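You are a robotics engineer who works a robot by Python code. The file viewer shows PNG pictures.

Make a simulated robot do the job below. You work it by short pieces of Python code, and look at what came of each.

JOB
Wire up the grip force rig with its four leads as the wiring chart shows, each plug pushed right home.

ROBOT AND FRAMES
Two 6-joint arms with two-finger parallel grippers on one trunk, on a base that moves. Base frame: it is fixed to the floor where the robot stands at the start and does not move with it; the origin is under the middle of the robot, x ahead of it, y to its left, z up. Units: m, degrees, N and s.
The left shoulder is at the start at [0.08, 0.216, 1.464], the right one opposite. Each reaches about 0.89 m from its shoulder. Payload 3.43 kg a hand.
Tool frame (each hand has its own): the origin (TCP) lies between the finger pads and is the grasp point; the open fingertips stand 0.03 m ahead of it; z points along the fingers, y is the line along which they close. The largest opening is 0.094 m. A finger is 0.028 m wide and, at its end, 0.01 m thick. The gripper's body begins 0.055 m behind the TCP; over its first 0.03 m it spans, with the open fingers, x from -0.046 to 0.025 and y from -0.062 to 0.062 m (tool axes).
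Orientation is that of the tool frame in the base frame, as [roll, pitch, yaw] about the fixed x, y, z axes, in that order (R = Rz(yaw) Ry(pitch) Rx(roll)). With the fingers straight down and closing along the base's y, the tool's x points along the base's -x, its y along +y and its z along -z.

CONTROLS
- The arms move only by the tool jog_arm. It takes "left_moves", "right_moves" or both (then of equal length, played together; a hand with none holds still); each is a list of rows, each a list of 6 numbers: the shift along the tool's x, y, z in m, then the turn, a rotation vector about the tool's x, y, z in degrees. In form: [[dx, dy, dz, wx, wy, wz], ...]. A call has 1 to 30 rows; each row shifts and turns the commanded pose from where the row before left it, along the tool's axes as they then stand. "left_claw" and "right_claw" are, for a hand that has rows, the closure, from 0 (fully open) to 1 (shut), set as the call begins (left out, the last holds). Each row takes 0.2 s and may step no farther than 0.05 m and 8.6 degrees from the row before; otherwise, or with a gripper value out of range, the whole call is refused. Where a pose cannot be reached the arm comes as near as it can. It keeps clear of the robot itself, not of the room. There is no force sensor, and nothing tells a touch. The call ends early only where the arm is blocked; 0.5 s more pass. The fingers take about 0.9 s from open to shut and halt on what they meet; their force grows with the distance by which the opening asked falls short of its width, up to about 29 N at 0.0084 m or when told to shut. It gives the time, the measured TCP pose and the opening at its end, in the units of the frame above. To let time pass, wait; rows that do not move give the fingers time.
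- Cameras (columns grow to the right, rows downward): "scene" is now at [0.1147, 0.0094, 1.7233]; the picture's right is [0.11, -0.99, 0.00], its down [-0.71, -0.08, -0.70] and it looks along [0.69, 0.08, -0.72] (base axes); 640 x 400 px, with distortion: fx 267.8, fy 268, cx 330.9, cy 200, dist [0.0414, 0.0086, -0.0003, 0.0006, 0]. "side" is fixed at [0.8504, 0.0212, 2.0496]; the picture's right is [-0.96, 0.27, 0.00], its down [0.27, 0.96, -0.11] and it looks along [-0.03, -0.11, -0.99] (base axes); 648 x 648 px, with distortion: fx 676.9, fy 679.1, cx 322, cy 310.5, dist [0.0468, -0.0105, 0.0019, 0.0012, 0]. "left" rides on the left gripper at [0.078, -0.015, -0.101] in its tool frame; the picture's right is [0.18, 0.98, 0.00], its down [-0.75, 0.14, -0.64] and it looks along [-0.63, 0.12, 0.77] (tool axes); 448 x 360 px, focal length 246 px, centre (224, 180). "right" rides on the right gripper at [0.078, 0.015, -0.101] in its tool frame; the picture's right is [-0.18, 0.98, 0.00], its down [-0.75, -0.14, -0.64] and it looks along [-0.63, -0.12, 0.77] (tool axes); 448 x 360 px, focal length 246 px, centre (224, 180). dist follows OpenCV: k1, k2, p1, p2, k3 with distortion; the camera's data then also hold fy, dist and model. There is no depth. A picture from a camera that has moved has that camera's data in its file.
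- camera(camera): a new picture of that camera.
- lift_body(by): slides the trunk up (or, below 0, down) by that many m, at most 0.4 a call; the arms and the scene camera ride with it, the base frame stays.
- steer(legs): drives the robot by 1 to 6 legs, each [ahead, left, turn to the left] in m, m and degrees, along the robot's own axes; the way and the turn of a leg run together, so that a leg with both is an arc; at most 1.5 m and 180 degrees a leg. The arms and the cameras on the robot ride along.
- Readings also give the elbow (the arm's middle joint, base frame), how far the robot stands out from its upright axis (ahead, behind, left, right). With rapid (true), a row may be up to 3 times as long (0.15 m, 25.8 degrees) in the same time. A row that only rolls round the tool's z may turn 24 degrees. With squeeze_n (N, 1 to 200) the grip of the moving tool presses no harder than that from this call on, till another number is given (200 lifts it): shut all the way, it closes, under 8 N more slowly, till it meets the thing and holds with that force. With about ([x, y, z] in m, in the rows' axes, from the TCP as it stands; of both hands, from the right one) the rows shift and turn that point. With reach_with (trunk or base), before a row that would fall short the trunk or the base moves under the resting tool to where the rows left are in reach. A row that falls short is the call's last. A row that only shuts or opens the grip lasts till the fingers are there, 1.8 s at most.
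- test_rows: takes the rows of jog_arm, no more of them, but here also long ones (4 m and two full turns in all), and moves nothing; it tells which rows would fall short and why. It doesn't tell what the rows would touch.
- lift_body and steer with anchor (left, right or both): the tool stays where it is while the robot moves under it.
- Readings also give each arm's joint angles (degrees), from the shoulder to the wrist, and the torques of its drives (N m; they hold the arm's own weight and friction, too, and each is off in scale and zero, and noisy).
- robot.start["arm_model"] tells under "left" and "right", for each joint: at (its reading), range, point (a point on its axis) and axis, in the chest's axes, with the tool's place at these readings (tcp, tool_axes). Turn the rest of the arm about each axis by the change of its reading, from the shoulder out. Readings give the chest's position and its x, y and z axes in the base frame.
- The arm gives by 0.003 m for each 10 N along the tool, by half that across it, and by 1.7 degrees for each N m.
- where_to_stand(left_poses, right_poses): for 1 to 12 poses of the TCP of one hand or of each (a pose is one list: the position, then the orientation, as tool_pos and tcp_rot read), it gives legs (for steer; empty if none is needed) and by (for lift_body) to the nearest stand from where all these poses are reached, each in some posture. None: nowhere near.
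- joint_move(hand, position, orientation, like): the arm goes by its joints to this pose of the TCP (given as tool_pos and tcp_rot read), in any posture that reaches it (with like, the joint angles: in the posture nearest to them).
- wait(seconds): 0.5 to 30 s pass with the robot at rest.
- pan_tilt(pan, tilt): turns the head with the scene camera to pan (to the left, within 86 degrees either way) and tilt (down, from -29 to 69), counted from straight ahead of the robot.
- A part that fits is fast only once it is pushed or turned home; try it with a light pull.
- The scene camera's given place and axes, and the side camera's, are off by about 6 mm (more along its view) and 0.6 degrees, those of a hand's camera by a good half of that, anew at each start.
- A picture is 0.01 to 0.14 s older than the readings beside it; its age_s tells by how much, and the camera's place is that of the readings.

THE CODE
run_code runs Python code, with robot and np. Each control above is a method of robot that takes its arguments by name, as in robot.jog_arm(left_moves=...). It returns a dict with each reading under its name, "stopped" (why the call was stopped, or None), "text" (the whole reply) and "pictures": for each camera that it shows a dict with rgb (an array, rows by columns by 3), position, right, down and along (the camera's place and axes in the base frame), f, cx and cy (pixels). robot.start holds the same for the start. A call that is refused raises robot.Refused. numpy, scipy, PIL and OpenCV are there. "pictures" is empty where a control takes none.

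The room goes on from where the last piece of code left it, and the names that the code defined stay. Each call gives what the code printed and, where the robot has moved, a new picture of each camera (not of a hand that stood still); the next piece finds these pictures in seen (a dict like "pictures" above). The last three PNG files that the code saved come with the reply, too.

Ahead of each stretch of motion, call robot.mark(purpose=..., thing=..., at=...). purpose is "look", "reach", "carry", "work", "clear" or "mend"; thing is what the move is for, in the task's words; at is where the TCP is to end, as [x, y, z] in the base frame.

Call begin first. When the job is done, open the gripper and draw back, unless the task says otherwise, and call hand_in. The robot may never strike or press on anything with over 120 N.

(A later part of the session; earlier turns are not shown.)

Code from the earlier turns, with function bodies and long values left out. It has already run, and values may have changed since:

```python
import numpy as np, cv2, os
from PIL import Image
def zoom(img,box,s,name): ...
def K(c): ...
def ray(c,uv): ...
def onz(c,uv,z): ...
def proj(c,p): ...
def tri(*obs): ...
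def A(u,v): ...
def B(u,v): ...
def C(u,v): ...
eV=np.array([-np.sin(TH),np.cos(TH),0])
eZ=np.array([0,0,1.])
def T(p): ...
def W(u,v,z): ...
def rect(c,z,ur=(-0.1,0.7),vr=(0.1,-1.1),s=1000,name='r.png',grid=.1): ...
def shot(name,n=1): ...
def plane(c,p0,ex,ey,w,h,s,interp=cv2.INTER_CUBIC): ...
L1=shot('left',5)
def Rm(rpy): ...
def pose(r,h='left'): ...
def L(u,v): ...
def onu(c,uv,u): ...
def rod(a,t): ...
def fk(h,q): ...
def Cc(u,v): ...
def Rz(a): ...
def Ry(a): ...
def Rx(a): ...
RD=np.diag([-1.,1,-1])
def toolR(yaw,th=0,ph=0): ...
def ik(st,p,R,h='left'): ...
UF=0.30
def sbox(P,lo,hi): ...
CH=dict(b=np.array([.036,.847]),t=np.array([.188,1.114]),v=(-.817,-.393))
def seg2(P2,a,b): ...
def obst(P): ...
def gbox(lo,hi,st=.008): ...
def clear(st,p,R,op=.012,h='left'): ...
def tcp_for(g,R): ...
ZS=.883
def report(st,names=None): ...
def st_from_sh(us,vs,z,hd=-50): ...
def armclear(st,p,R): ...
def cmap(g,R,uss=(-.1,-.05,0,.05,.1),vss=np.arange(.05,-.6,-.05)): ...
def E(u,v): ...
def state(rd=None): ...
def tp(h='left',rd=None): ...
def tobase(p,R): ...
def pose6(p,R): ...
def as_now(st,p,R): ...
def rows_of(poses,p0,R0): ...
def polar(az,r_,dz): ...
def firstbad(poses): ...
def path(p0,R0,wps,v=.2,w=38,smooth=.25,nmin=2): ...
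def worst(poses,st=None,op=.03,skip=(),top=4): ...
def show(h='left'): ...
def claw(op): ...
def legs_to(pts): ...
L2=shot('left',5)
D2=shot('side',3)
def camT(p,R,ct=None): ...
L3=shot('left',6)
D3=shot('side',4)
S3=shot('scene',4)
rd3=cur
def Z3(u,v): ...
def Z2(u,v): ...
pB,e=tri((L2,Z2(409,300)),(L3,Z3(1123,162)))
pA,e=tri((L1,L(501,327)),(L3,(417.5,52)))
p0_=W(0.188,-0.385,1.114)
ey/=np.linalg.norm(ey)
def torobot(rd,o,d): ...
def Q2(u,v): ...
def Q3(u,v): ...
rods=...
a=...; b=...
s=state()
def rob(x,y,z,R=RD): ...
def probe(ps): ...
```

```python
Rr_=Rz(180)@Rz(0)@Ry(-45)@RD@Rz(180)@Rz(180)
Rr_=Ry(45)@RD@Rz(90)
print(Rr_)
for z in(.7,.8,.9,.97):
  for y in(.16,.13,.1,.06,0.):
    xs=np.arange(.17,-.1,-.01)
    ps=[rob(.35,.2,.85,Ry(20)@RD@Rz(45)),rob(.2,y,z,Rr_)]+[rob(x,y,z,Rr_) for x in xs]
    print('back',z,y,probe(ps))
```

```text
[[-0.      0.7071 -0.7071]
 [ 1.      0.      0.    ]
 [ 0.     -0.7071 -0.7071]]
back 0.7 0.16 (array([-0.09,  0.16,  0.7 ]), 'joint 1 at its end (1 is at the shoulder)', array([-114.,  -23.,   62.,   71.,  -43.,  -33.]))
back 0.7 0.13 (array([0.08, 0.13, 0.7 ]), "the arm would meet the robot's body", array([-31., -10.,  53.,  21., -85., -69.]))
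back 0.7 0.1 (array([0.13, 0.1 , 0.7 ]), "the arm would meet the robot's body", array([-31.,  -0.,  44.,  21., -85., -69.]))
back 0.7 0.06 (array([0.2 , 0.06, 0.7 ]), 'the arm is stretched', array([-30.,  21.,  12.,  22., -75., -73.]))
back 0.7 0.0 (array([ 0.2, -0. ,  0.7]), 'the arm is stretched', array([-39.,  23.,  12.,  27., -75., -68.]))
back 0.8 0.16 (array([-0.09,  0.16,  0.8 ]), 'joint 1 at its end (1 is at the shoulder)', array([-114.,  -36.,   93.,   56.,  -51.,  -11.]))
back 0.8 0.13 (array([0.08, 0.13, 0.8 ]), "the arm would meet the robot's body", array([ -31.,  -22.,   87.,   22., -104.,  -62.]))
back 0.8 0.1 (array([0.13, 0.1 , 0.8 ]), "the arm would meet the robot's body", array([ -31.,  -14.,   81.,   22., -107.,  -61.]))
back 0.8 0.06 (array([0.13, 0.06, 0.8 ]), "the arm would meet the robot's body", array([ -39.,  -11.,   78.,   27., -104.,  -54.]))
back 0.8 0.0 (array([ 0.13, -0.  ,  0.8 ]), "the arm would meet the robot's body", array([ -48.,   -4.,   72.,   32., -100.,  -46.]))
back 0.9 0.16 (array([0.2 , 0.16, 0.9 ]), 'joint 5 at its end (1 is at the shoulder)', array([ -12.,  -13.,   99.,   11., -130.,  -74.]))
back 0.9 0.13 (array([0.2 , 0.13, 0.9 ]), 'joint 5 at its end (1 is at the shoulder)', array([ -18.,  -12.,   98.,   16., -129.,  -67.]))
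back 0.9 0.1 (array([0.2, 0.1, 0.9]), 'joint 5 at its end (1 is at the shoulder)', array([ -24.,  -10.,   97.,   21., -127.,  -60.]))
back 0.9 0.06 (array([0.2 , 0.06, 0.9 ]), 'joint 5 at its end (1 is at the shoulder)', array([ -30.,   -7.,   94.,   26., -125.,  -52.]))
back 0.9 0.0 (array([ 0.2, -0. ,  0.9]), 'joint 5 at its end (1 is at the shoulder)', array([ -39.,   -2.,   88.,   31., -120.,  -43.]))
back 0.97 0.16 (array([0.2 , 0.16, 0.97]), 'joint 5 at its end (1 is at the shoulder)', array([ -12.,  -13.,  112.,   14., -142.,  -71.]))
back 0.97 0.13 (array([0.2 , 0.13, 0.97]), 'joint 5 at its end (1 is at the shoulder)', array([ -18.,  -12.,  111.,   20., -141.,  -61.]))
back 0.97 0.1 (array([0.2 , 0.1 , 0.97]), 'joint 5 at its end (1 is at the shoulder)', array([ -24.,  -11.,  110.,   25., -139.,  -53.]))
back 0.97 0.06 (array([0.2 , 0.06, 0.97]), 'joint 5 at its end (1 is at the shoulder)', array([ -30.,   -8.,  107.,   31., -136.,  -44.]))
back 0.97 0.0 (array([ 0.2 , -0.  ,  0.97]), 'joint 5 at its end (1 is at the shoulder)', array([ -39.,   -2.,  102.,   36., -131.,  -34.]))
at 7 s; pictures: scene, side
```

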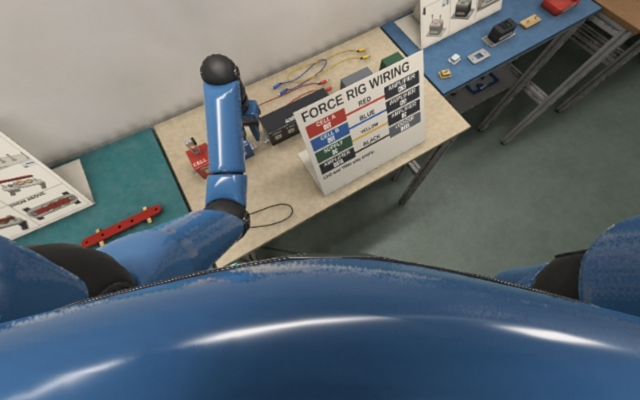

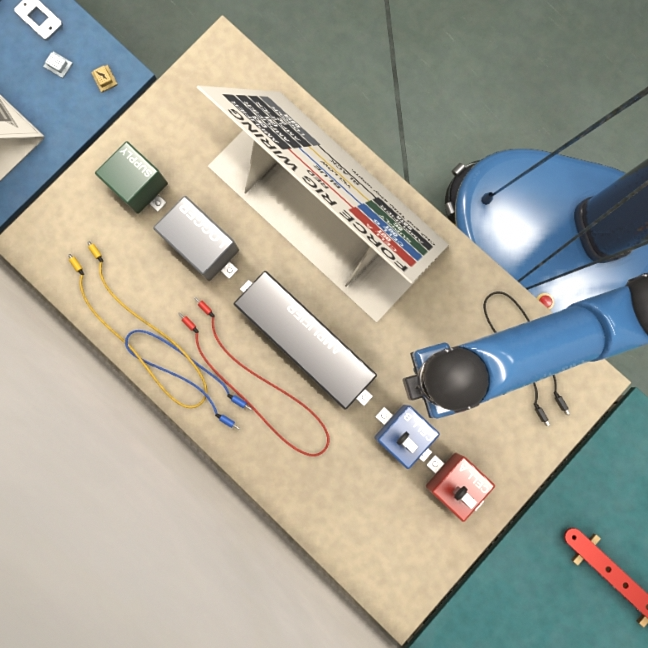

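```python
import time
from matplotlib.path import Path as MP
half=np.array([(.235,0),(.24,.09),(.268,.15),(.268,.2),(.235,.265),(.18,.303),(.06,.305),(-.03,.28),(-.15,.215),(-.27,.125),(-.32,.06),(-.335,0)])
OUT=np.vstack([half,(half*[1,-1])[-2::-1]])
OUTD=np.vstack([np.linspace(OUT[i],OUT[i+1],8) for i in range(len(OUT)-1)])
def basecl(u0,v0,hd):
    R=Rz(hd)[:2,:2];Pp=OUTD@R.T+[u0,v0];P3=np.c_[Pp,np.zeros(len(Pp))]
    d=min(sbox(P3,(.02,-.057,-1),(.6,.06,1)).min(),sbox(P3,(.02,-1.0,-1),(.6,-.94,1)).min())
    col=-(np.array([(.09,.09),(.09,-.09),(-.09,.09)])@R.T+[u0,v0])[:,0].max()
    rodc=-(np.array([(.112,.035),(.105,.115)])@R.T+[u0,v0])[:,0].max()
    return d,col,rodc
def grip(th,r=.006,gap=.002,hbox=.036):
    "TCP in the plug's frame (origin: front of its body, x to the tip, z up)"
    R=Ry(th)@RD;fc=R@[-.014,0,.03];rc=R@[.014,0,.03]
    z=-(r-.001)-min(fc[2],rc[2])
    x=-gap-fc[0]-(max(0,(hbox-(z+fc[2]))*np.tan(np.radians(th))-.001) if th>0 else 0)
    return np.array([x,0,z]),R
def hold(front,yaw,th,ph=0,r=.006):
    g,Rg=grip(th,r);Rp=Rz(yaw)@Rx(-ph);return np.array(front)+Rp@g,Rp@Rg
def ln(a,b,n): return a+np.linspace(0,1,n)[:,None]*(b-a)
def selfok(st,k):
    q=k['q']
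    if abs(q[4])>113 or not -60<q[0]<105 or abs(q[5])>170: return False
    e=Rz(-st[2])@(k['el']-[st[0],st[1],0]);return sbox(e[None],(-.3,-.09,0),(.09,.09,2))[0]>.083
def armcl(st,p,R,Dm=.681):
    k=ik(st,p,R)
    if k['D']>Dm or not selfok(st,k): return -1
    Pp=np.vstack([ln(k['sh'],k['el'],10),ln(k['f0'],k['w'],28)]);rr=np.r_[[.052]*10,[.035]*28]
    dv=np.maximum(np.maximum(CH['v'][0]-Pp[:,1],Pp[:,1]-CH['v'][1]),0)
    return (np.hypot(seg2(Pp[:,[0,2]],CH['b'],CH['t']),dv)-.002-rr).min()
def handcl(p,R):
    k,c=clear((-.2,-.3,-40,1.46),p,R);return [x for x in c if x[1] not in('upper','fore') and not(x[1]=='finger' and x[2] in('box','table'))][0]
SK=dict(A=-.111,B=-.229,CH1=-.363,CH3=-.465,DC=-.516,DATA=-.567,l1=-.70,l2=-.75,sup=-.884)
for n in('A','CH1','CH3','DC','sup'):
    for th in(-6,0,6,12):
        print(n,th,[(ph,min(handcl(*hold((UF-d,SK[n],ZS),0,th,ph)) for d in(0,.016))) for ph in(0,15,25,35,45)])
```

```text
Traceback (most recent call last):
  File "code24", line 3, in <module>
    from matplotlib.path import Path as MP
ModuleNotFoundError: No module named 'matplotlib'
at 7 s; pictures: none, as the robot has not moved
```

```python
import time
half=np.array([(.235,0),(.24,.09),(.268,.15),(.268,.2),(.235,.265),(.18,.303),(.06,.305),(-.03,.28),(-.15,.215),(-.27,.125),(-.32,.06),(-.335,0)])
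OUT=np.vstack([half,(half*[1,-1])[-2::-1]])
OUTD=np.vstack([np.linspace(OUT[i],OUT[i+1],8) for i in range(len(OUT)-1)])
def basecl(u0,v0,hd):
    R=Rz(hd)[:2,:2];Pp=OUTD@R.T+[u0,v0];P3=np.c_[Pp,np.zeros(len(Pp))]
    d=min(sbox(P3,(.02,-.057,-1),(.6,.06,1)).min(),sbox(P3,(.02,-1.0,-1),(.6,-.94,1)).min())
    col=-(np.array([(.09,.09),(.09,-.09),(-.09,.09)])@R.T+[u0,v0])[:,0].max()
    rodc=-(np.array([(.112,.035),(.105,.115)])@R.T+[u0,v0])[:,0].max()
    return d,col,rodc
def grip(th,r=.006,gap=.002,hbox=.036):
    "TCP in the plug's frame (origin: front of its body, x to the tip, z up)"
    R=Ry(th)@RD;fc=R@[-.014,0,.03];rc=R@[.014,0,.03]
    z=-(r-.001)-min(fc[2],rc[2])
    x=-gap-fc[0]-(max(0,(hbox-(z+fc[2]))*np.tan(np.radians(th))-.001) if th>0 else 0)
    return np.array([x,0,z]),R
def hold(front,yaw,th,ph=0,r=.006):
    g,Rg=grip(th,r);Rp=Rz(yaw)@Rx(-ph);return np.array(front)+Rp@g,Rp@Rg
def ln(a,b,n): return a+np.linspace(0,1,n)[:,None]*(b-a)
def selfok(st,k):
    q=k['q']
    if abs(q[4])>113 or not -60<q[0]<105 or abs(q[5])>170: return False
    e=Rz(-st[2])@(k['el']-[st[0],st[1],0]);return sbox(e[None],(-.3,-.09,0),(.09,.09,2))[0]>.083
def armcl(st,p,R,Dm=.681):
    k=ik(st,p,R)
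    if k['D']>Dm or not selfok(st,k): return -1
    Pp=np.vstack([ln(k['sh'],k['el'],10),ln(k['f0'],k['w'],28)]);rr=np.r_[[.052]*10,[.035]*28]
    dv=np.maximum(np.maximum(CH['v'][0]-Pp[:,1],Pp[:,1]-CH['v'][1]),0)
    return (np.hypot(seg2(Pp[:,[0,2]],CH['b'],CH['t']),dv)-.002-rr).min()
def handcl(p,R):
    k,c=clear((-.2,-.3,-40,1.46),p,R);return [x for x in c if x[1] not in('upper','fore') and not(x[1]=='finger' and x[2] in('box','table'))][0]
SK=dict(A=-.111,B=-.229,CH1=-.363,CH3=-.465,DC=-.516,DATA=-.567,l1=-.70,l2=-.75,sup=-.884)
for n in('A','CH1','CH3','DC','sup'):
    for th in(-6,0,6,12):
        print(n,th,' '.join('%d:%.0f(%s-%s)'%(ph,x[0]*1000,x[1],x[2]) for ph in(0,15,25,35,45) for x in[min(handcl(*hold((UF-d,SK[n],ZS),0,th,ph)) for d in(0,.016))]))
```

```text
A -6 0:8(block-bar) 15:8(block-bar) 25:14(block-bar) 35:28(block-bar) 45:30(body-bar)
A 0 0:-2(block-bar) 15:-2(block-bar) 25:9(block-bar) 35:21(body-bar) 45:21(body-bar)
A 6 0:-10(block-bar) 15:-6(block-bar) 25:8(block-bar) 35:13(body-bar) 45:16(body-bar)
A 12 0:-15(block-bar) 15:-8(block-bar) 25:4(body-bar) 35:6(body-bar) 45:10(body-bar)
CH1 -6 0:5(cam-chart) 15:31(body-box) 25:13(body-box) 35:-0(body-box) 45:-0(body-box)
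CH1 0 0:14(cam-chart) 15:28(body-bar) 25:12(body-box) 35:-2(body-box) 45:-9(body-box)
CH1 6 0:21(cam-chart) 15:22(body-bar) 25:10(body-bar) 35:-2(body-box) 45:-12(body-box)
CH1 12 0:29(cam-chart) 15:21(body-bar) 25:3(body-bar) 35:-8(wrist-bar) 45:-23(wrist-bar)
CH3 -6 0:0(cam-gusset) 15:3(cam-chart) 25:4(cam-chart) 35:-0(body-box) 45:-0(body-box)
CH3 0 0:0(cam-gusset) 15:6(cam-gusset) 25:8(body-box) 35:-8(body-box) 45:-9(body-box)
CH3 6 0:0(cam-gusset) 15:9(cam-gusset) 25:7(body-box) 35:-9(body-box) 45:-15(body-box)
CH3 12 0:8(cam-gusset) 15:16(cam-gusset) 25:4(body-box) 35:-11(body-box) 45:-20(body-box)
DC -6 0:5(cam-chart) 15:-2(cam-gusset) 25:-2(cam-gusset) 35:-1(cam-gusset) 45:-0(body-box)
DC 0 0:14(cam-chart) 15:-2(cam-gusset) 25:-2(cam-gusset) 35:-8(body-box) 45:-9(body-box)
DC 6 0:21(cam-chart) 15:-1(cam-gusset) 25:-1(cam-gusset) 35:-9(body-box) 45:-15(body-box)
DC 12 0:29(cam-chart) 15:6(cam-gusset) 25:4(body-box) 35:-11(body-box) 45:-20(body-box)
sup -6 0:45(wrist-chart) 15:15(wrist-chart) 25:12(cam-chart) 35:2(body-box) 45:-0(body-box)
sup 0 0:42(body-box) 15:26(cam-chart) 25:15(body-box) 35:1(body-box) 45:-9(body-box)
sup 6 0:40(body-box) 15:30(cam-chart) 25:14(body-box) 35:1(body-box) 45:-10(body-box)
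sup 12 0:38(body-box) 15:29(body-box) 25:14(body-box) 35:1(body-box) 45:-12(body-box)
at 7 s; pictures: none, as the robot has not moved
```

```python
ZC=np.arange(1.505,1.25,-.015)
def bestz(b,poses,Dm=.681):
    return max((min(armcl((*b,z),p,R,Dm) for p,R in poses),z) for z in ZC)
def insposes(n,th,ph=0,r=.006,L=.015): return [hold((UF-d,SK[n],ZS),0,th,ph,r) for d in(0,L)]
stands=[]
for hd in(-10,-20,-30,-40,-50,-60,-75,-90):
    for u0 in np.arange(-.11,-.37,-.02):
        if basecl(u0,-.5,hd)[1]<.015: continue
        v0=0.
        while basecl(u0,v0,hd)[0]<.02 and v0>-.5: v0-=.005
        # leftmost place clear of the leg, coming from the right
        vs=[v for v in np.arange(-.45,-.049,.005)]
        ok=[v for v in vs if all(basecl(u0,x,hd)[0]>=.02 for x in(v,))]
        vmax=next((vs[i-1] for i,v in enumerate(vs) if basecl(u0,v,hd)[0]<.02),vs[-1])
        for dv in(0,.03,.06): stands.append((round(u0,3),round(vmax-dv,3),hd))
print(len(stands))
t0=time.time()
for n,th,ph in(('DATA',15,0),('DATA',20,0),('DATA',24,0)):
    res=sorted([(bestz(b,insposes(n,th,ph,.004,.011)),b) for b in stands],reverse=True)
    print(n,th,ph)
    for (c,z),b in res[:7]: print('   %.0f mm z %.3f'%(c*1000,z),b,np.round(basecl(*b),3),'sh',ik((*b,z),np.zeros(3),RD)['sh'][:2].round(3),'D %.3f'%ik((*b,z),*insposes(n,th)[0])['D'])
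print(time.time()-t0)
```

```text
276
DATA 15 0
   24 mm z 1.505 (np.float64(-0.21), np.float64(-0.3), -30) [0.021 0.087 0.062] sh [-0.033 -0.153] D 0.681
   20 mm z 1.505 (np.float64(-0.27), np.float64(-0.25), -50) [0.046 0.143 0.114] sh [-0.054 -0.172] D 0.681
   20 mm z 1.505 (np.float64(-0.25), np.float64(-0.235), -50) [0.022 0.123 0.094] sh [-0.034 -0.157] D 0.679
   19 mm z 1.505 (np.float64(-0.23), np.float64(-0.32), -30) [0.049 0.107 0.082] sh [-0.053 -0.173] D 0.681
   19 mm z 1.505 (np.float64(-0.25), np.float64(-0.285), -40) [0.043 0.123 0.096] sh [-0.05  -0.171] D 0.680
   17 mm z 1.505 (np.float64(-0.15), np.float64(-0.36), -10) [0.024 0.046 0.027] sh [-0.034 -0.162] D 0.677
   17 mm z 1.505 (np.float64(-0.29), np.float64(-0.115), -90) [0.041 0.2   0.175] sh [-0.074 -0.195] D 0.681
DATA 20 0
   23 mm z 1.505 (np.float64(-0.13), np.float64(-0.36), -10) [0.02  0.026 0.007] sh [-0.014 -0.162] D 0.678
   20 mm z 1.505 (np.float64(-0.25), np.float64(-0.21), -60) [0.021 0.127 0.098] sh [-0.023 -0.171] D 0.677
   19 mm z 1.505 (np.float64(-0.21), np.float64(-0.38), -20) [0.078 0.095 0.072] sh [-0.061 -0.205] D 0.680
   19 mm z 1.490 (np.float64(-0.15), np.float64(-0.36), -10) [0.024 0.046 0.027] sh [-0.034 -0.162] D 0.680
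   17 mm z 1.505 (np.float64(-0.21), np.float64(-0.28), -40) [0.021 0.083 0.056] sh [-0.01  -0.166] D 0.673
   17 mm z 1.505 (np.float64(-0.19), np.float64(-0.315), -30) [0.024 0.067 0.042] sh [-0.013 -0.168] D 0.673
   17 mm z 1.505 (np.float64(-0.21), np.float64(-0.33), -30) [0.047 0.087 0.062] sh [-0.033 -0.183] D 0.675
DATA 24 0
   28 mm z 1.505 (np.float64(-0.23), np.float64(-0.25), -50) [0.023 0.103 0.074] sh [-0.014 -0.172] D 0.681
   26 mm z 1.505 (np.float64(-0.15), np.float64(-0.39), -10) [0.053 0.046 0.027] sh [-0.034 -0.192] D 0.681
   23 mm z 1.505 (np.float64(-0.23), np.float64(-0.305), -40) [0.051 0.103 0.076] sh [-0.03  -0.191] D 0.680
   22 mm z 1.505 (np.float64(-0.27), np.float64(-0.18), -75) [0.035 0.16  0.132] sh [-0.041 -0.201] D 0.680
   22 mm z 1.505 (np.float64(-0.15), np.float64(-0.345), -20) [0.024 0.035 0.012] sh [-0.001 -0.17 ] D 0.676
   20 mm z 1.490 (np.float64(-0.13), np.float64(-0.36), -10) [0.02  0.026 0.007] sh [-0.014 -0.162] D 0.679
   20 mm z 1.505 (np.float64(-0.17), np.float64(-0.415), -10) [0.082 0.066 0.047] sh [-0.054 -0.217] D 0.680
8.678434371948242
at 7 s; pictures: none, as the robot has not moved
```

```python
PL=dict(r1=((.4555,-.650),-91,.006),r2=((.416,-.649),-90,.006),b1=((.529,-.456),101,.006),b2=((.491,-.464),101,.006),y1=((.514,-.872),-100,.0065),y2=((.476,-.864),-100,.0065),k1=((.152,-.064),75,.004),k2=((.114,-.052),75,.004))
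def pickposes(n,th): 
    (u,v),yaw,r_=PL[n];return [hold((u,v,.847+r_),yaw,th,0,r_)]
TK={'A':insposes('A',-6),'A20':insposes('A',-6,-20),'B':insposes('B',-6),'CH1':insposes('CH1',6,10),'CH3':insposes('CH3',15,10),'DC':insposes('DC',15,0),'DATA':insposes('DATA',18,0,.004,.011),'l1':insposes('l1',18,0,.004,.011),'l2':insposes('l2',18,0,.004,.011),'sup':insposes('sup',12,0),'supR':insposes('sup',6,-20),
 'r1-':pickposes('r1',-6),'r2-':pickposes('r2',-6),'r1+':pickposes('r1',15),'r2+':pickposes('r2',15),'b1+':pickposes('b1',6),'b2-':pickposes('b2',-6),'y1':pickposes('y1',12),'y2':pickposes('y2',15),'k1':pickposes('k1',18),'k2':pickposes('k2',18)}
print(' '*38+' '.join('%6s'%n for n in TK))
def line(b):
    sh=ik((*b,1.5),np.zeros(3),RD)['sh']
    print('%5.2f %5.2f %3d sh %5.2f %5.2f leg%3.0f '%(*b,sh[0],sh[1],basecl(*b)[0]*1000),' '.join('     -' if c<0 else '%3.0f@%02.0f'%(min(c*1000,99),(z-1)*100) for n in TK for c,z in[bestz(b,TK[n],.68)]))
for b in[(-.345,-.19,-31),(-.3,-.25,-30),(-.27,-.27,-30),(-.24,-.29,-30),(-.21,-.31,-30),(-.18,-.33,-30),(-.15,-.34,-30),(-.135,-.335,-30),(-.15,-.37,-30),(-.15,-.41,-30),(-.15,-.45,-30),(-.15,-.5,-30),(-.15,-.55,-30),(-.15,-.6,-30),(-.15,-.64,-30),(-.14,-.365,-10),(-.12,-.365,-10),(-.12,-.40,-10),(-.14,-.31,-45),(-.17,-.30,-45),(-.17,-.35,-45),(-.17,-.5,-45),(-.17,-.55,-45),(-.17,-.6,-45)]: line(b)
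```

```text
A    A20      B    CH1    CH3     DC   DATA     l1     l2    sup   supR    r1-    r2-    r1+    r2+    b1+    b2-     y1     y2     k1     k2
-0.34 -0.19 -31 sh -0.17 -0.05 leg 36   99@34  99@50  99@50  78@31  30@27      -      -      -      -      -      -      -      -      -      -      -      -      -      -  99@50  99@50
-0.30 -0.25 -30 sh -0.12 -0.10 leg 24   99@36  99@42  99@50  76@36  28@33      -      -      -      -      -      -      -      -      -      -      -      -      -      -  99@50  99@50
-0.27 -0.27 -30 sh -0.09 -0.12 leg 26   99@50  99@36  99@50  75@37  28@36      -      -      -      -      -      -      -      -      -      -      -      -      -      -  99@50      -
-0.24 -0.29 -30 sh -0.06 -0.14 leg 28   99@50  99@36  99@37  75@39  27@39   6@50   1@45      -      -      -      -      -      -      -      -      -      -      -      -      -      -
-0.21 -0.31 -30 sh -0.03 -0.16 leg 30   99@50  99@36  99@37  74@39  27@40      -  10@49      -      -      -      -      -      -      -      -  55@33  28@27      -      -      -      -
-0.18 -0.33 -30 sh -0.00 -0.18 leg 37   99@43  99@34  99@37  73@40  30@40      -      -      -      -      -      -   7@34  14@40      -      -  69@40  47@40      -      -      -      -
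-0.15 -0.34 -30 sh  0.03 -0.19 leg 39       -  99@34  99@36  74@40  31@42      -      -  12@43      -      -      -  36@40  29@45      -   7@34  99@46  83@46      -      -      -      -
-0.14 -0.34 -30 sh  0.04 -0.19 leg 31       -      -  99@36  76@40  38@40      -      -   8@43      -      -      -  49@42  43@46      -      -  99@48  92@48      -      -      -      -
-0.15 -0.37 -30 sh  0.03 -0.22 leg 68       -      -  99@36  69@40  24@42      -      -  10@46      -      -      -  38@43  34@48   6@33  17@39  93@48  72@48      -      -      -      -
-0.15 -0.41 -30 sh  0.03 -0.26 leg107   99@40  94@31      -  57@42   9@43      -      -  22@50   4@45      -      -  57@48  35@50  22@39  21@43  82@49  81@50      -      -  99@50  99@50
-0.15 -0.45 -30 sh  0.03 -0.30 leg145   99@50  63@33      -  42@42      -      -      -      -  31@50      -      -  60@50   6@50  34@43  32@48  81@50  55@50      -      -  99@50  99@50
-0.15 -0.50 -30 sh  0.03 -0.35 leg132   93@50  79@50      -  19@50      -      -      -      -      -      -      -  24@50      -  43@48  25@50  59@50  35@50      -      -  99@50  99@50
-0.15 -0.55 -30 sh  0.03 -0.40 leg 90   71@50  53@50  45@50      -      -      -      -      -      -   9@48      -   3@50      -  40@50      -  49@50  22@50      -      -  99@50      -
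-0.15 -0.60 -30 sh  0.03 -0.45 leg 50   55@50  33@50  24@50      -      -      -      -      -      -   1@50      -      -      -  13@50      -  46@50  16@50      -   6@33  99@50      -
-0.15 -0.64 -30 sh  0.03 -0.49 leg 29   47@50  21@50  11@50      -      -      -      -      -      -      -      -      -      -      -      -  48@50  14@50  20@33  25@39  99@50      -
-0.14 -0.36 -10 sh -0.02 -0.17 leg 28   99@50  99@36  99@37  75@39  29@40      -  18@50      -      -      -      -      -      -      -      -  65@36  42@36      -      -      -      -
-0.12 -0.36 -10 sh -0.00 -0.17 leg 24   99@50  99@34  99@37  76@39  33@40      -   8@50      -      -      -      -      -      -      -      -  72@39  51@39      -      -      -      -
-0.12 -0.40 -10 sh -0.00 -0.20 leg 57   99@50  99@50  99@36  70@40  23@42      -      -      -      -      -      -  22@37  29@43      -      -  69@42  46@42      -      -      -      -
-0.14 -0.31 -45 sh  0.07 -0.21 leg 28       -      -      -  74@40  35@42   4@43      -  37@49  10@42      -      -  76@48  56@50  35@37  34@42  99@50  84@50      -      -      -      -
-0.17 -0.30 -45 sh  0.04 -0.20 leg 27       -      -      -  73@40  31@42      -      -   8@45      -      -      -  53@43  48@48   6@31  14@37  96@48  79@48      -      -      -      -
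-0.17 -0.35 -45 sh  0.04 -0.25 leg 75       -      -      -  62@40  15@43      -      -  25@50   8@45      -      -  55@48  35@50  22@39  43@45  98@50  75@50      -      -      -      -
-0.17 -0.50 -45 sh  0.04 -0.40 leg177   64@50  48@50  17@40      -      -      -      -      -      -  19@49      -      -      -  33@50      -  38@50  14@50      -      -      -      -
-0.17 -0.55 -45 sh  0.04 -0.45 leg142   49@50  28@50  20@50      -      -      -      -      -      -      -   2@46      -      -   9@50      -  35@50   8@50   5@28  32@36      -      -
-0.17 -0.60 -45 sh  0.04 -0.50 leg115       -  13@50   4@50      -      -      -      -      -      -      -   2@50      -      -      -      -  38@50   7@50  49@37  40@42      -      -
at 7 s; pictures: none, as the robot has not moved
```

```python
TA={'b1-':pickposes('b1',-6),'B':insposes('B',-6),'r1-':pickposes('r1',-6),'A':insposes('A',-6,-10),'r2+':pickposes('r2',10),'CH3':insposes('CH3',10,15),'b2+':pickposes('b2',4),'CH1':insposes('CH1',4,5)}
res=[]
for hd in(-10,-15,-20,-25,-30):
  for u0 in np.arange(-.18,-.115,.01):
    for v0 in np.arange(-.42,-.33,.01):
        d,col,rodc=basecl(u0,v0,hd)
        if d<.025 or rodc<.005: continue
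        M=np.array([[min(armcl((u0,v0,hd,z),p,R,.678) for p,R in TA[n]) for n in TA] for z in(1.38,1.39,1.40,1.41,1.42)])
        i=M.min(1).argmax();res.append((round(M[i].min(),4),round(M.max(0).min(),4),round(u0,2),round(v0,2),hd,1.38+.01*i,(M[i]*1000).round().tolist()))
res.sort(reverse=True)
for x in res[:8]:print(x)
```

```text
(np.float64(0.0043), np.float64(0.0083), np.float64(-0.16), np.float64(-0.41), -25, np.float64(1.41), [48.0, 119.0, 4.0, 145.0, 13.0, 16.0, 4.0, 45.0])
(np.float64(0.0037), np.float64(0.0086), np.float64(-0.18), np.float64(-0.39), -30, np.float64(1.4), [50.0, 122.0, 4.0, 149.0, 13.0, 18.0, 6.0, 46.0])
(np.float64(0.002), np.float64(0.0056), np.float64(-0.17), np.float64(-0.41), -25, np.float64(1.4), [50.0, 120.0, 2.0, 146.0, 10.0, 16.0, 2.0, 45.0])
(np.float64(0.0017), np.float64(0.0131), np.float64(-0.16), np.float64(-0.4), -25, np.float64(1.4), [45.0, 123.0, 2.0, 151.0, 14.0, 20.0, 10.0, 48.0])
(np.float64(0.0004), np.float64(0.0036), np.float64(-0.18), np.float64(-0.4), -30, np.float64(1.41), [54.0, 118.0, 7.0, 143.0, 12.0, 14.0, 0.0, 43.0])
(np.float64(-0.0002), np.float64(0.0083), np.float64(-0.15), np.float64(-0.42), -20, np.float64(1.4), [45.0, 121.0, -0.0, 147.0, 11.0, 18.0, 5.0, 46.0])
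(np.float64(-0.0002), np.float64(0.0035), np.float64(-0.16), np.float64(-0.42), -25, np.float64(1.42), [53.0, 115.0, 8.0, 139.0, 12.0, 12.0, -0.0, 42.0])
(np.float64(-0.003), np.float64(-0.0001), np.float64(-0.17), np.float64(-0.42), -25, np.float64(1.41), [56.0, 115.0, 5.0, 140.0, 9.0, 12.0, -3.0, 42.0])
at 7 s; pictures: none, as the robot has not moved
```

```python
TA={'b1-':[pickposes('b1',-6)],'B':[insposes('B',-6,x) for x in(0,-10,-20)],'r1-':[pickposes('r1',-6)],'A':[insposes('A',-6,x) for x in(0,10,-10,20,-20)],'r2+':[pickposes('r2',12)],'CH3':[insposes('CH3',12,x) for x in(15,)],'b2+':[pickposes('b2',0)],'CH1':[insposes('CH1',0,12)]}
res=[]
zs=(1.38,1.40,1.42,1.44,1.46)
for hd in(-15,-20,-25,-30,-35,-40):
  for u0 in np.arange(-.19,-.115,.01):
    for v0 in np.arange(-.42,-.33,.01):
        d,col,rodc=basecl(u0,v0,hd)
        if d<.025 or rodc<.003 or rodc>.035: continue
        M=np.array([[max(min(armcl((u0,v0,hd,z),p,R,.678) for p,R in alt) for alt in TA[n]) for n in TA] for z in zs])
        i=M.min(1).argmax();res.append((float(round(M[i].min(),4)),float(round(M.max(0).min(),4)),float(round(u0,2)),float(round(v0,2)),hd,zs[i],(M[i]*1000).round().tolist(),(M.max(0)*1000).round().tolist()))
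res.sort(reverse=True)
for x in res[:8]:print(x)
res.sort(key=lambda x:-x[1]);print()
for x in res[:5]:print(x)
```

```text
(0.0116, 0.0211, -0.16, -0.36, -40, 1.44, [49.0, 63.0, 13.0, 126.0, 31.0, 22.0, 12.0, 62.0], [75.0, 64.0, 43.0, 133.0, 31.0, 27.0, 21.0, 64.0])
(0.0085, 0.0085, -0.16, -0.4, -35, 1.46, [68.0, 58.0, 29.0, 126.0, 37.0, 11.0, 9.0, 56.0], [68.0, 60.0, 29.0, 126.0, 37.0, 17.0, 9.0, 58.0])
(0.0076, 0.0327, -0.16, -0.34, -40, 1.42, [46.0, 65.0, 8.0, 135.0, 33.0, 30.0, 20.0, 67.0], [65.0, 65.0, 35.0, 148.0, 33.0, 33.0, 34.0, 68.0])
(0.0053, 0.0273, -0.17, -0.35, -40, 1.42, [44.0, 64.0, 5.0, 134.0, 27.0, 25.0, 12.0, 64.0], [67.0, 64.0, 34.0, 147.0, 27.0, 28.0, 30.0, 66.0])
(0.0039, 0.0223, -0.18, -0.36, -40, 1.42, [44.0, 62.0, 4.0, 135.0, 22.0, 21.0, 4.0, 62.0], [72.0, 63.0, 33.0, 149.0, 22.0, 23.0, 27.0, 63.0])
(0.0035, 0.0185, -0.17, -0.39, -35, 1.44, [60.0, 60.0, 19.0, 132.0, 31.0, 14.0, 4.0, 58.0], [60.0, 61.0, 48.0, 140.0, 31.0, 19.0, 18.0, 60.0])
(0.0029, 0.0244, -0.16, -0.37, -35, 1.42, [42.0, 64.0, 3.0, 135.0, 24.0, 25.0, 10.0, 64.0], [65.0, 95.0, 31.0, 145.0, 24.0, 27.0, 28.0, 65.0])
(0.0029, 0.0149, -0.16, -0.39, -35, 1.44, [48.0, 60.0, 10.0, 126.0, 23.0, 16.0, 3.0, 59.0], [78.0, 62.0, 40.0, 134.0, 23.0, 21.0, 15.0, 61.0])

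(0.0076, 0.0327, -0.16, -0.34, -40, 1.42, [46.0, 65.0, 8.0, 135.0, 33.0, 30.0, 20.0, 67.0], [65.0, 65.0, 35.0, 148.0, 33.0, 33.0, 34.0, 68.0])
(0.0053, 0.0273, -0.17, -0.35, -40, 1.42, [44.0, 64.0, 5.0, 134.0, 27.0, 25.0, 12.0, 64.0], [67.0, 64.0, 34.0, 147.0, 27.0, 28.0, 30.0, 66.0])
(-1.0, 0.0249, -0.16, -0.35, -35, 1.38, [33.0, 97.0, -17.0, -1000.0, -5.0, -1000.0, 25.0, 68.0], [58.0, 97.0, 25.0, 161.0, 27.0, 33.0, 42.0, 68.0])
(0.0029, 0.0244, -0.16, -0.37, -35, 1.42, [42.0, 64.0, 3.0, 135.0, 24.0, 25.0, 10.0, 64.0], [65.0, 95.0, 31.0, 145.0, 24.0, 27.0, 28.0, 65.0])
(-0.0033, 0.0225, -0.17, -0.36, -35, 1.4, [39.0, 96.0, -3.0, 142.0, 23.0, 28.0, 13.0, 65.0], [60.0, 96.0, 24.0, 164.0, 23.0, 28.0, 39.0, 66.0])
at 7 s; pictures: none, as the robot has not moved
```

```python
def ride(sa,sb,p,R):
    Rd=Rz(sb[2]-sa[2]);return np.array([sb[0],sb[1],sb[3]])+Rd@(p-np.array([sa[0],sa[1],sa[3]])),Rd@R
s=state();p0,R0=tp()
Sa=(-.16,-.342,-40,s[3])
pg,Rg=pickposes('b1',-6)[0];print(pg)
ph_=pg+[-.035,.03,.115]
pre=ride(Sa,s,ph_,Rg);print(pre[0])
ps=path(p0,R0,[pre]);worst(ps)
via=[s,(-.3,-.27,-33,s[3]),(-.235,-.32,-36,s[3]),Sa]
for a,b in zip(via[:-1],via[1:]):
    for t in(.33,.66,1):
        st=tuple(np.array(a)+(np.array(b)-np.array(a))*t);p,R=ride(Sa,st,ph_,Rg);k,c=clear(st,p,R,.03);print(np.round(st,3),np.round(basecl(*st[:3]),3),p.round(3),c[:3])
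```

```text
[ 0.5326 -0.4747  0.8793]
[ 0.3204 -0.1914  0.9943]
n 21 Dmax 0.583 qmin [   3.   22.   76.   -5. -114.   -1.] qmax [  13.   28.   91.   -0. -107.  127.]
   [('finger', 'bar', -0.0018, 16), ('finger', 'box', 0.042, 20), ('body', 'bar', 0.0464, 20), ('block', 'bar', 0.0617, 20)]
[ -0.33   -0.216 -31.869   1.464] [0.033 0.206 0.18 ] [ 0.335 -0.225  0.994] [(-0.0085, 'finger', 'bar'), (0.042, 'finger', 'box'), (0.0464, 'body', 'bar')]
[ -0.315  -0.243 -32.426   1.464] [0.034 0.191 0.165] [ 0.35  -0.258  0.994] [(-0.0012, 'finger', 'bar'), (0.042, 'finger', 'box'), (0.05, 'body', 'bar')]
[ -0.3    -0.27  -33.      1.464] [0.05  0.176 0.149] [ 0.365 -0.292  0.994] [(0.0262, 'finger', 'bar'), (0.0452, 'finger', 'box'), (0.0566, 'body', 'bar')]
[ -0.279  -0.287 -33.99    1.464] [0.054 0.154 0.127] [ 0.386 -0.32   0.994] [(0.042, 'finger', 'box'), (0.0593, 'finger', 'bar'), (0.068, 'block', 'bar')]
[ -0.257  -0.303 -34.98    1.464] [0.056 0.132 0.105] [ 0.407 -0.348  0.994] [(0.0426, 'finger', 'box'), (0.0766, 'fore', 'chart'), (0.0889, 'block', 'bar')]
[ -0.235  -0.32  -36.      1.464] [0.058 0.109 0.082] [ 0.428 -0.377  0.994] [(0.0495, 'finger', 'box'), (0.0604, 'fore', 'chart'), (0.0834, 'upper', 'chart')]
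[ -0.21   -0.327 -37.32    1.464] [0.059 0.084 0.057] [ 0.451 -0.399  0.994] [(0.0529, 'fore', 'chart'), (0.0625, 'upper', 'chart'), (0.063, 'finger', 'box')]
[ -0.186  -0.335 -38.64    1.464] [0.058 0.059 0.032] [ 0.474 -0.422  0.994] [(0.0465, 'upper', 'chart'), (0.0513, 'fore', 'chart'), (0.0553, 'body', 'wall')]
[ -0.16   -0.342 -40.      1.464] [0.056 0.033 0.006] [ 0.498 -0.445  0.994] [(0.0326, 'body', 'wall'), (0.0376, 'upper', 'chart'), (0.044, 'cam', 'wall')]
at 7 s; pictures: none, as the robot has not moved
```

```python
Sa=(-.162,-.355,-35,s[3])
via=[s,(-.30,-.27,-31.3,s[3]),(-.24,-.325,-32,s[3]),Sa]
for a,b in zip(via[:-1],via[1:]):
    for t in(.33,.66,1):
        st=tuple(np.array(a)+(np.array(b)-np.array(a))*t);p,R=ride(s,st,p0,R0);k,c=clear(st,p,R,.03);print(np.round(st,3),np.round(basecl(*st[:3]),3),p.round(3),c[:3])
print(legs_to([v[:3] for v in via[1:]]))
```

```text
[ -0.33   -0.216 -31.308   1.464] [0.033 0.207 0.181] [ 0.269 -0.298  1.03 ] [(0.0487, 'finger', 'bar'), (0.0598, 'body', 'chart'), (0.0806, 'finger', 'box')]
[ -0.315  -0.243 -31.304   1.464] [0.031 0.192 0.166] [ 0.284 -0.324  1.03 ] [(0.0496, 'body', 'chart'), (0.0608, 'finger', 'bar'), (0.0718, 'cam', 'chart')]
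[ -0.3    -0.27  -31.3     1.464] [0.045 0.176 0.151] [ 0.3   -0.352  1.03 ] [(0.0563, 'body', 'chart'), (0.0565, 'cam', 'chart'), (0.0759, 'finger', 'bar')]
[ -0.28   -0.288 -31.531   1.464] [0.051 0.156 0.131] [ 0.319 -0.372  1.03 ] [(0.0494, 'cam', 'chart'), (0.0687, 'fore', 'chart'), (0.0756, 'body', 'chart')]
[ -0.26   -0.306 -31.762   1.464] [0.056 0.137 0.111] [ 0.339 -0.393  1.03 ] [(0.0496, 'cam', 'chart'), (0.0555, 'fore', 'chart'), (0.0786, 'finger', 'box')]
[ -0.24   -0.325 -32.      1.464] [0.06  0.116 0.09 ] [ 0.359 -0.414  1.03 ] [(0.0421, 'fore', 'chart'), (0.0639, 'cam', 'chart'), (0.0786, 'finger', 'box')]
[ -0.214  -0.335 -32.99    1.464] [0.058 0.09  0.064] [ 0.383 -0.434  1.03 ] [(0.0332, 'fore', 'chart'), (0.0786, 'finger', 'box'), (0.0796, 'upper', 'chart')]
[ -0.189  -0.345 -33.98    1.464] [0.061 0.064 0.037] [ 0.407 -0.454  1.03 ] [(0.0267, 'fore', 'chart'), (0.0542, 'upper', 'chart'), (0.0787, 'finger', 'box')]
[ -0.162  -0.355 -35.      1.464] [0.064 0.037 0.01 ] [ 0.431 -0.475  1.03 ] [(0.0232, 'fore', 'chart'), (0.0312, 'upper', 'chart'), (0.083, 'finger', 'box')]
[[0.08060880454024362, -0.045525480200860266, 0.011459155749825811], [0.07993675171064485, -0.01533617070601297, -0.6999999999999993], [0.08161052585655934, 0.018036570466803827, -3.0000000000000004]]
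at 7 s; pictures: none, as the robot has not moved
```

```python
robot.mark(purpose='reach',thing='blue lead',at=[float(x) for x in W(.431,-.47,1.03)])
cur=robot.steer(legs=legs_to([(-.30,-.27,-31.3),(-.24,-.322,-32)]));show()
L4=shot('left',6);D4=shot('side',4);S4=shot('scene',4);rd4=cur
zoom(D4['rgb'],(380,0,648,330),3.5,'a.png')
p0_=W(0.188,-0.385,1.114)
Image.fromarray(plane(S4,p0_-.01*ey,-eV,ey,.45,.28,2900)).save('b.png')
```

```text
t 9.4 stopped None tcp [ 0.356  -0.409   1.0329] tipdir [ 0.8471 -0.5314 -0.0017] z [-0.0015  0.0009 -1.    ] open 0.03 q [3.1, 22.0, 0.0, 92.0, 0.0, -114.0, -3.1] st [ -0.2422  -0.3195 -32.1079   1.4644]
at 9 s; pictures: scene, right, left, side, a.png, b.png
```

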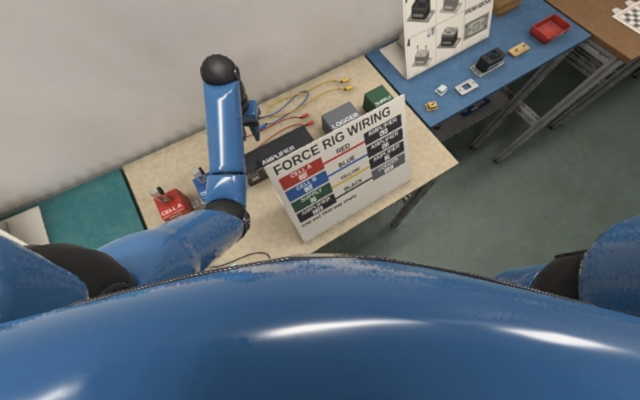

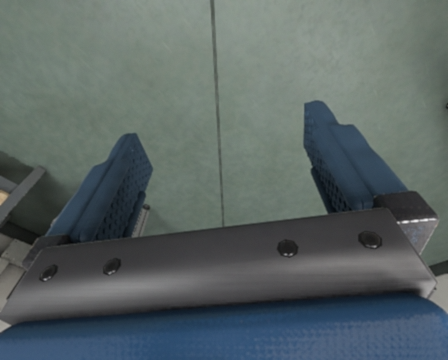

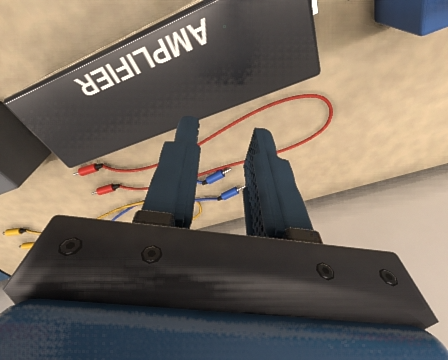

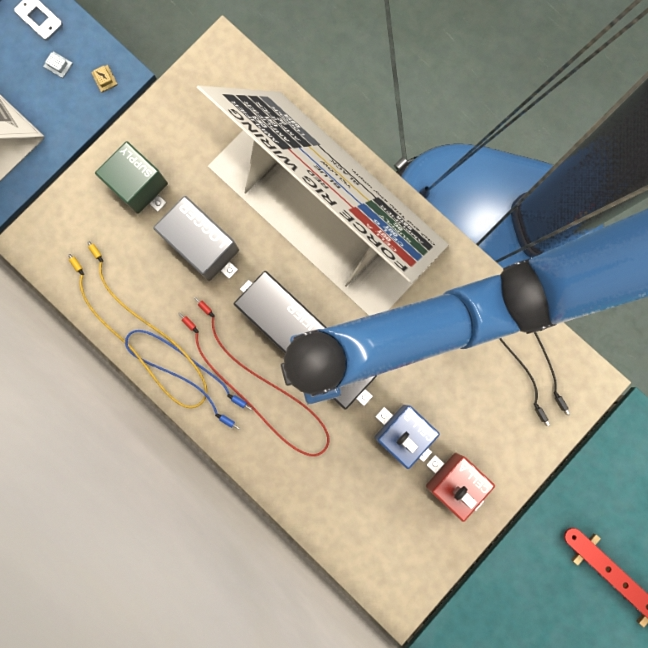

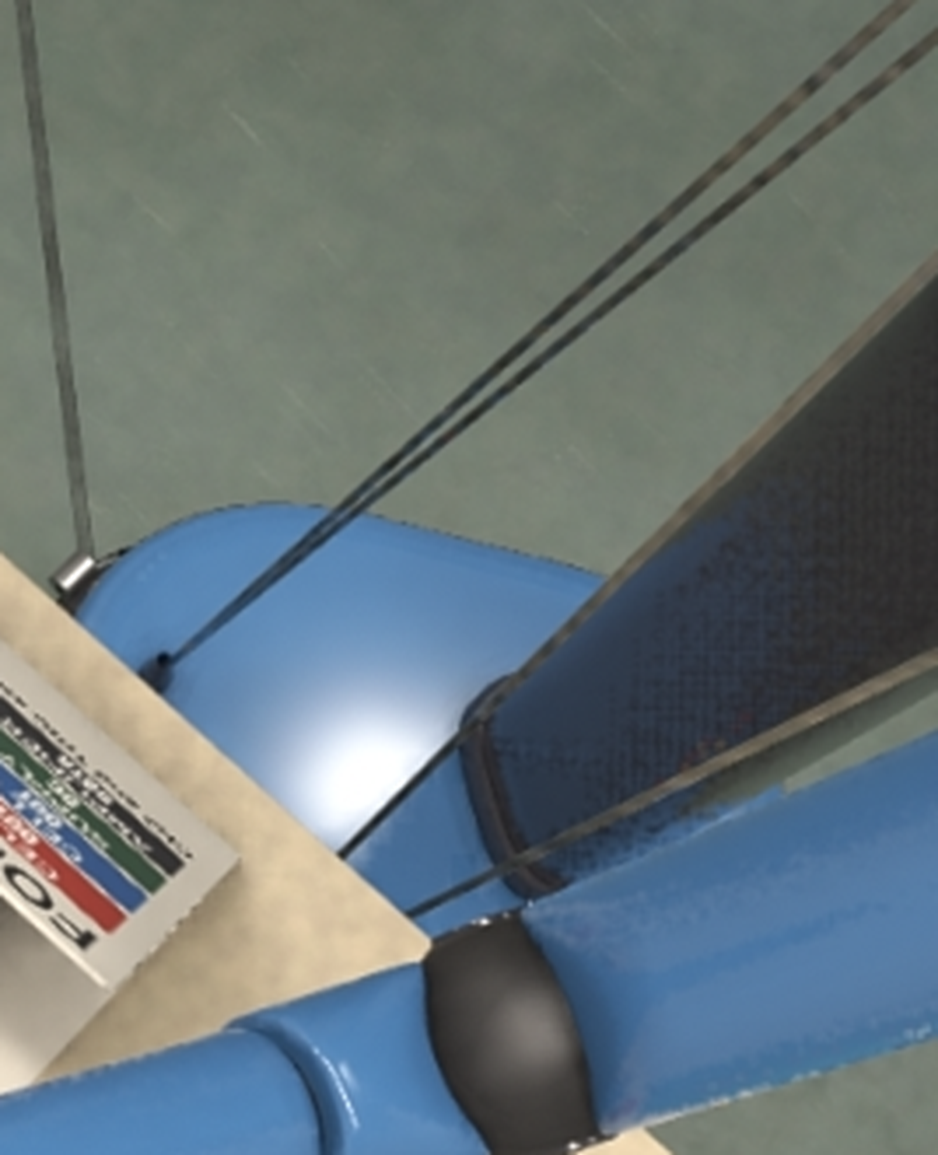

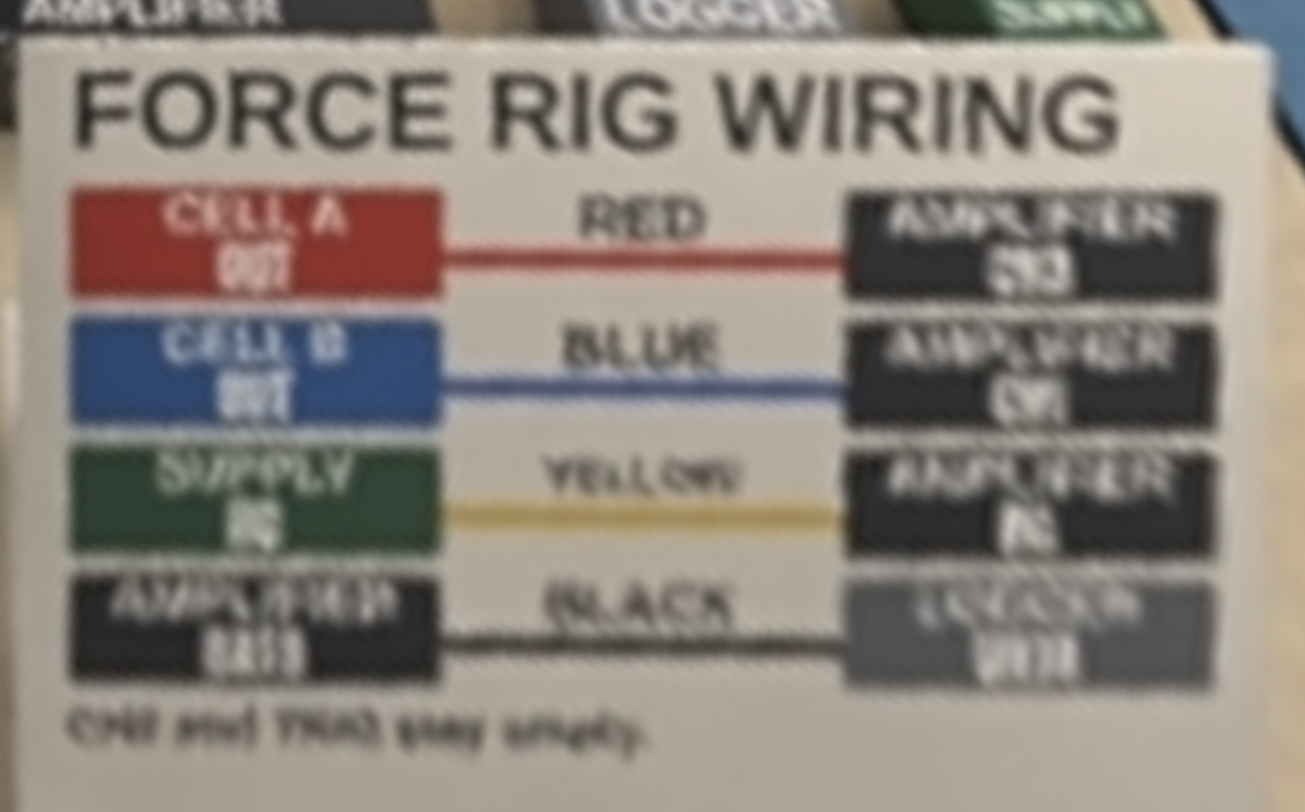

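```python
cur=robot.steer(legs=legs_to([(-.162,-.35,-35)]));show();print(cur['text'])
L5=shot('left',6);D5=shot('side',4);S5=shot('scene',8);rd5=cur
zoom(L5['rgb'],(0,20,448,260),3,'a.png')
Image.fromarray(plane(S5,p0_-.01*ey,-eV,ey,.45,.28,2900)).save('b.png')
import subprocess;print(subprocess.run('fc-list | head -30; find / -name "*.ttf" 2>/dev/null | head -30',shell=True,capture_output=True,text=True).stdout)
```

```text
t 10.9 stopped None tcp [ 0.4301 -0.4695  1.0327] tipdir [ 0.8192 -0.5736  0.0017] z [ 0.0024  0.0004 -1.    ] open 0.03 q [3.1, 22.0, 0.0, 92.0, 0.1, -114.0, -3.1] st [ -0.1624  -0.3485 -34.9811   1.4643]
t: 10.9
left_tool_pos: [0.9397, -0.0236, 1.0327]
left_tcp_rot: [179.9, 0.1, 176.3]
left_opening: 0.03
left_joint angles: [3.1, 22.0, 0.0, 92.0, 0.1, -114.0, -3.1]
left_joint torques: [-0.47, 12.15, -2.4, 10.28, 0.22, 0.02, 0.19]
left_elbow: [0.6375, -0.0184, 1.1388]
right_tool_pos: [0.4572, -0.8362, 0.963]
right_tcp_rot: [-180.0, 0.1, 86.3]
right_opening: 0.094
right_joint angles: [83.3, 6.0, 0.0, 101.7, -0.1, -107.7, 6.7]
right_joint torques: [0.52, 13.15, -0.18, 5.77, 0.1, 0.03, -0.07]
right_elbow: [0.4406, -0.522, 1.1053]
trunk travel left (down, up): [-0.795, 0.045]
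robot x, y, heading: [0.3743, -0.2276, -3.4]
stands out: [0.598, 0.387, 0.356, 0.648]
chest position: [0.3706, -0.228, 1.4643]
chest axes: [[0.9979, -0.0642, 0.0022], [0.0642, 0.9979, 0.0005], [-0.0022, -0.0004, 1.0]]
head pan, tilt: [0.0, 68.8]
at 11 s; pictures: scene, right, left, side, a.png, b.png
```

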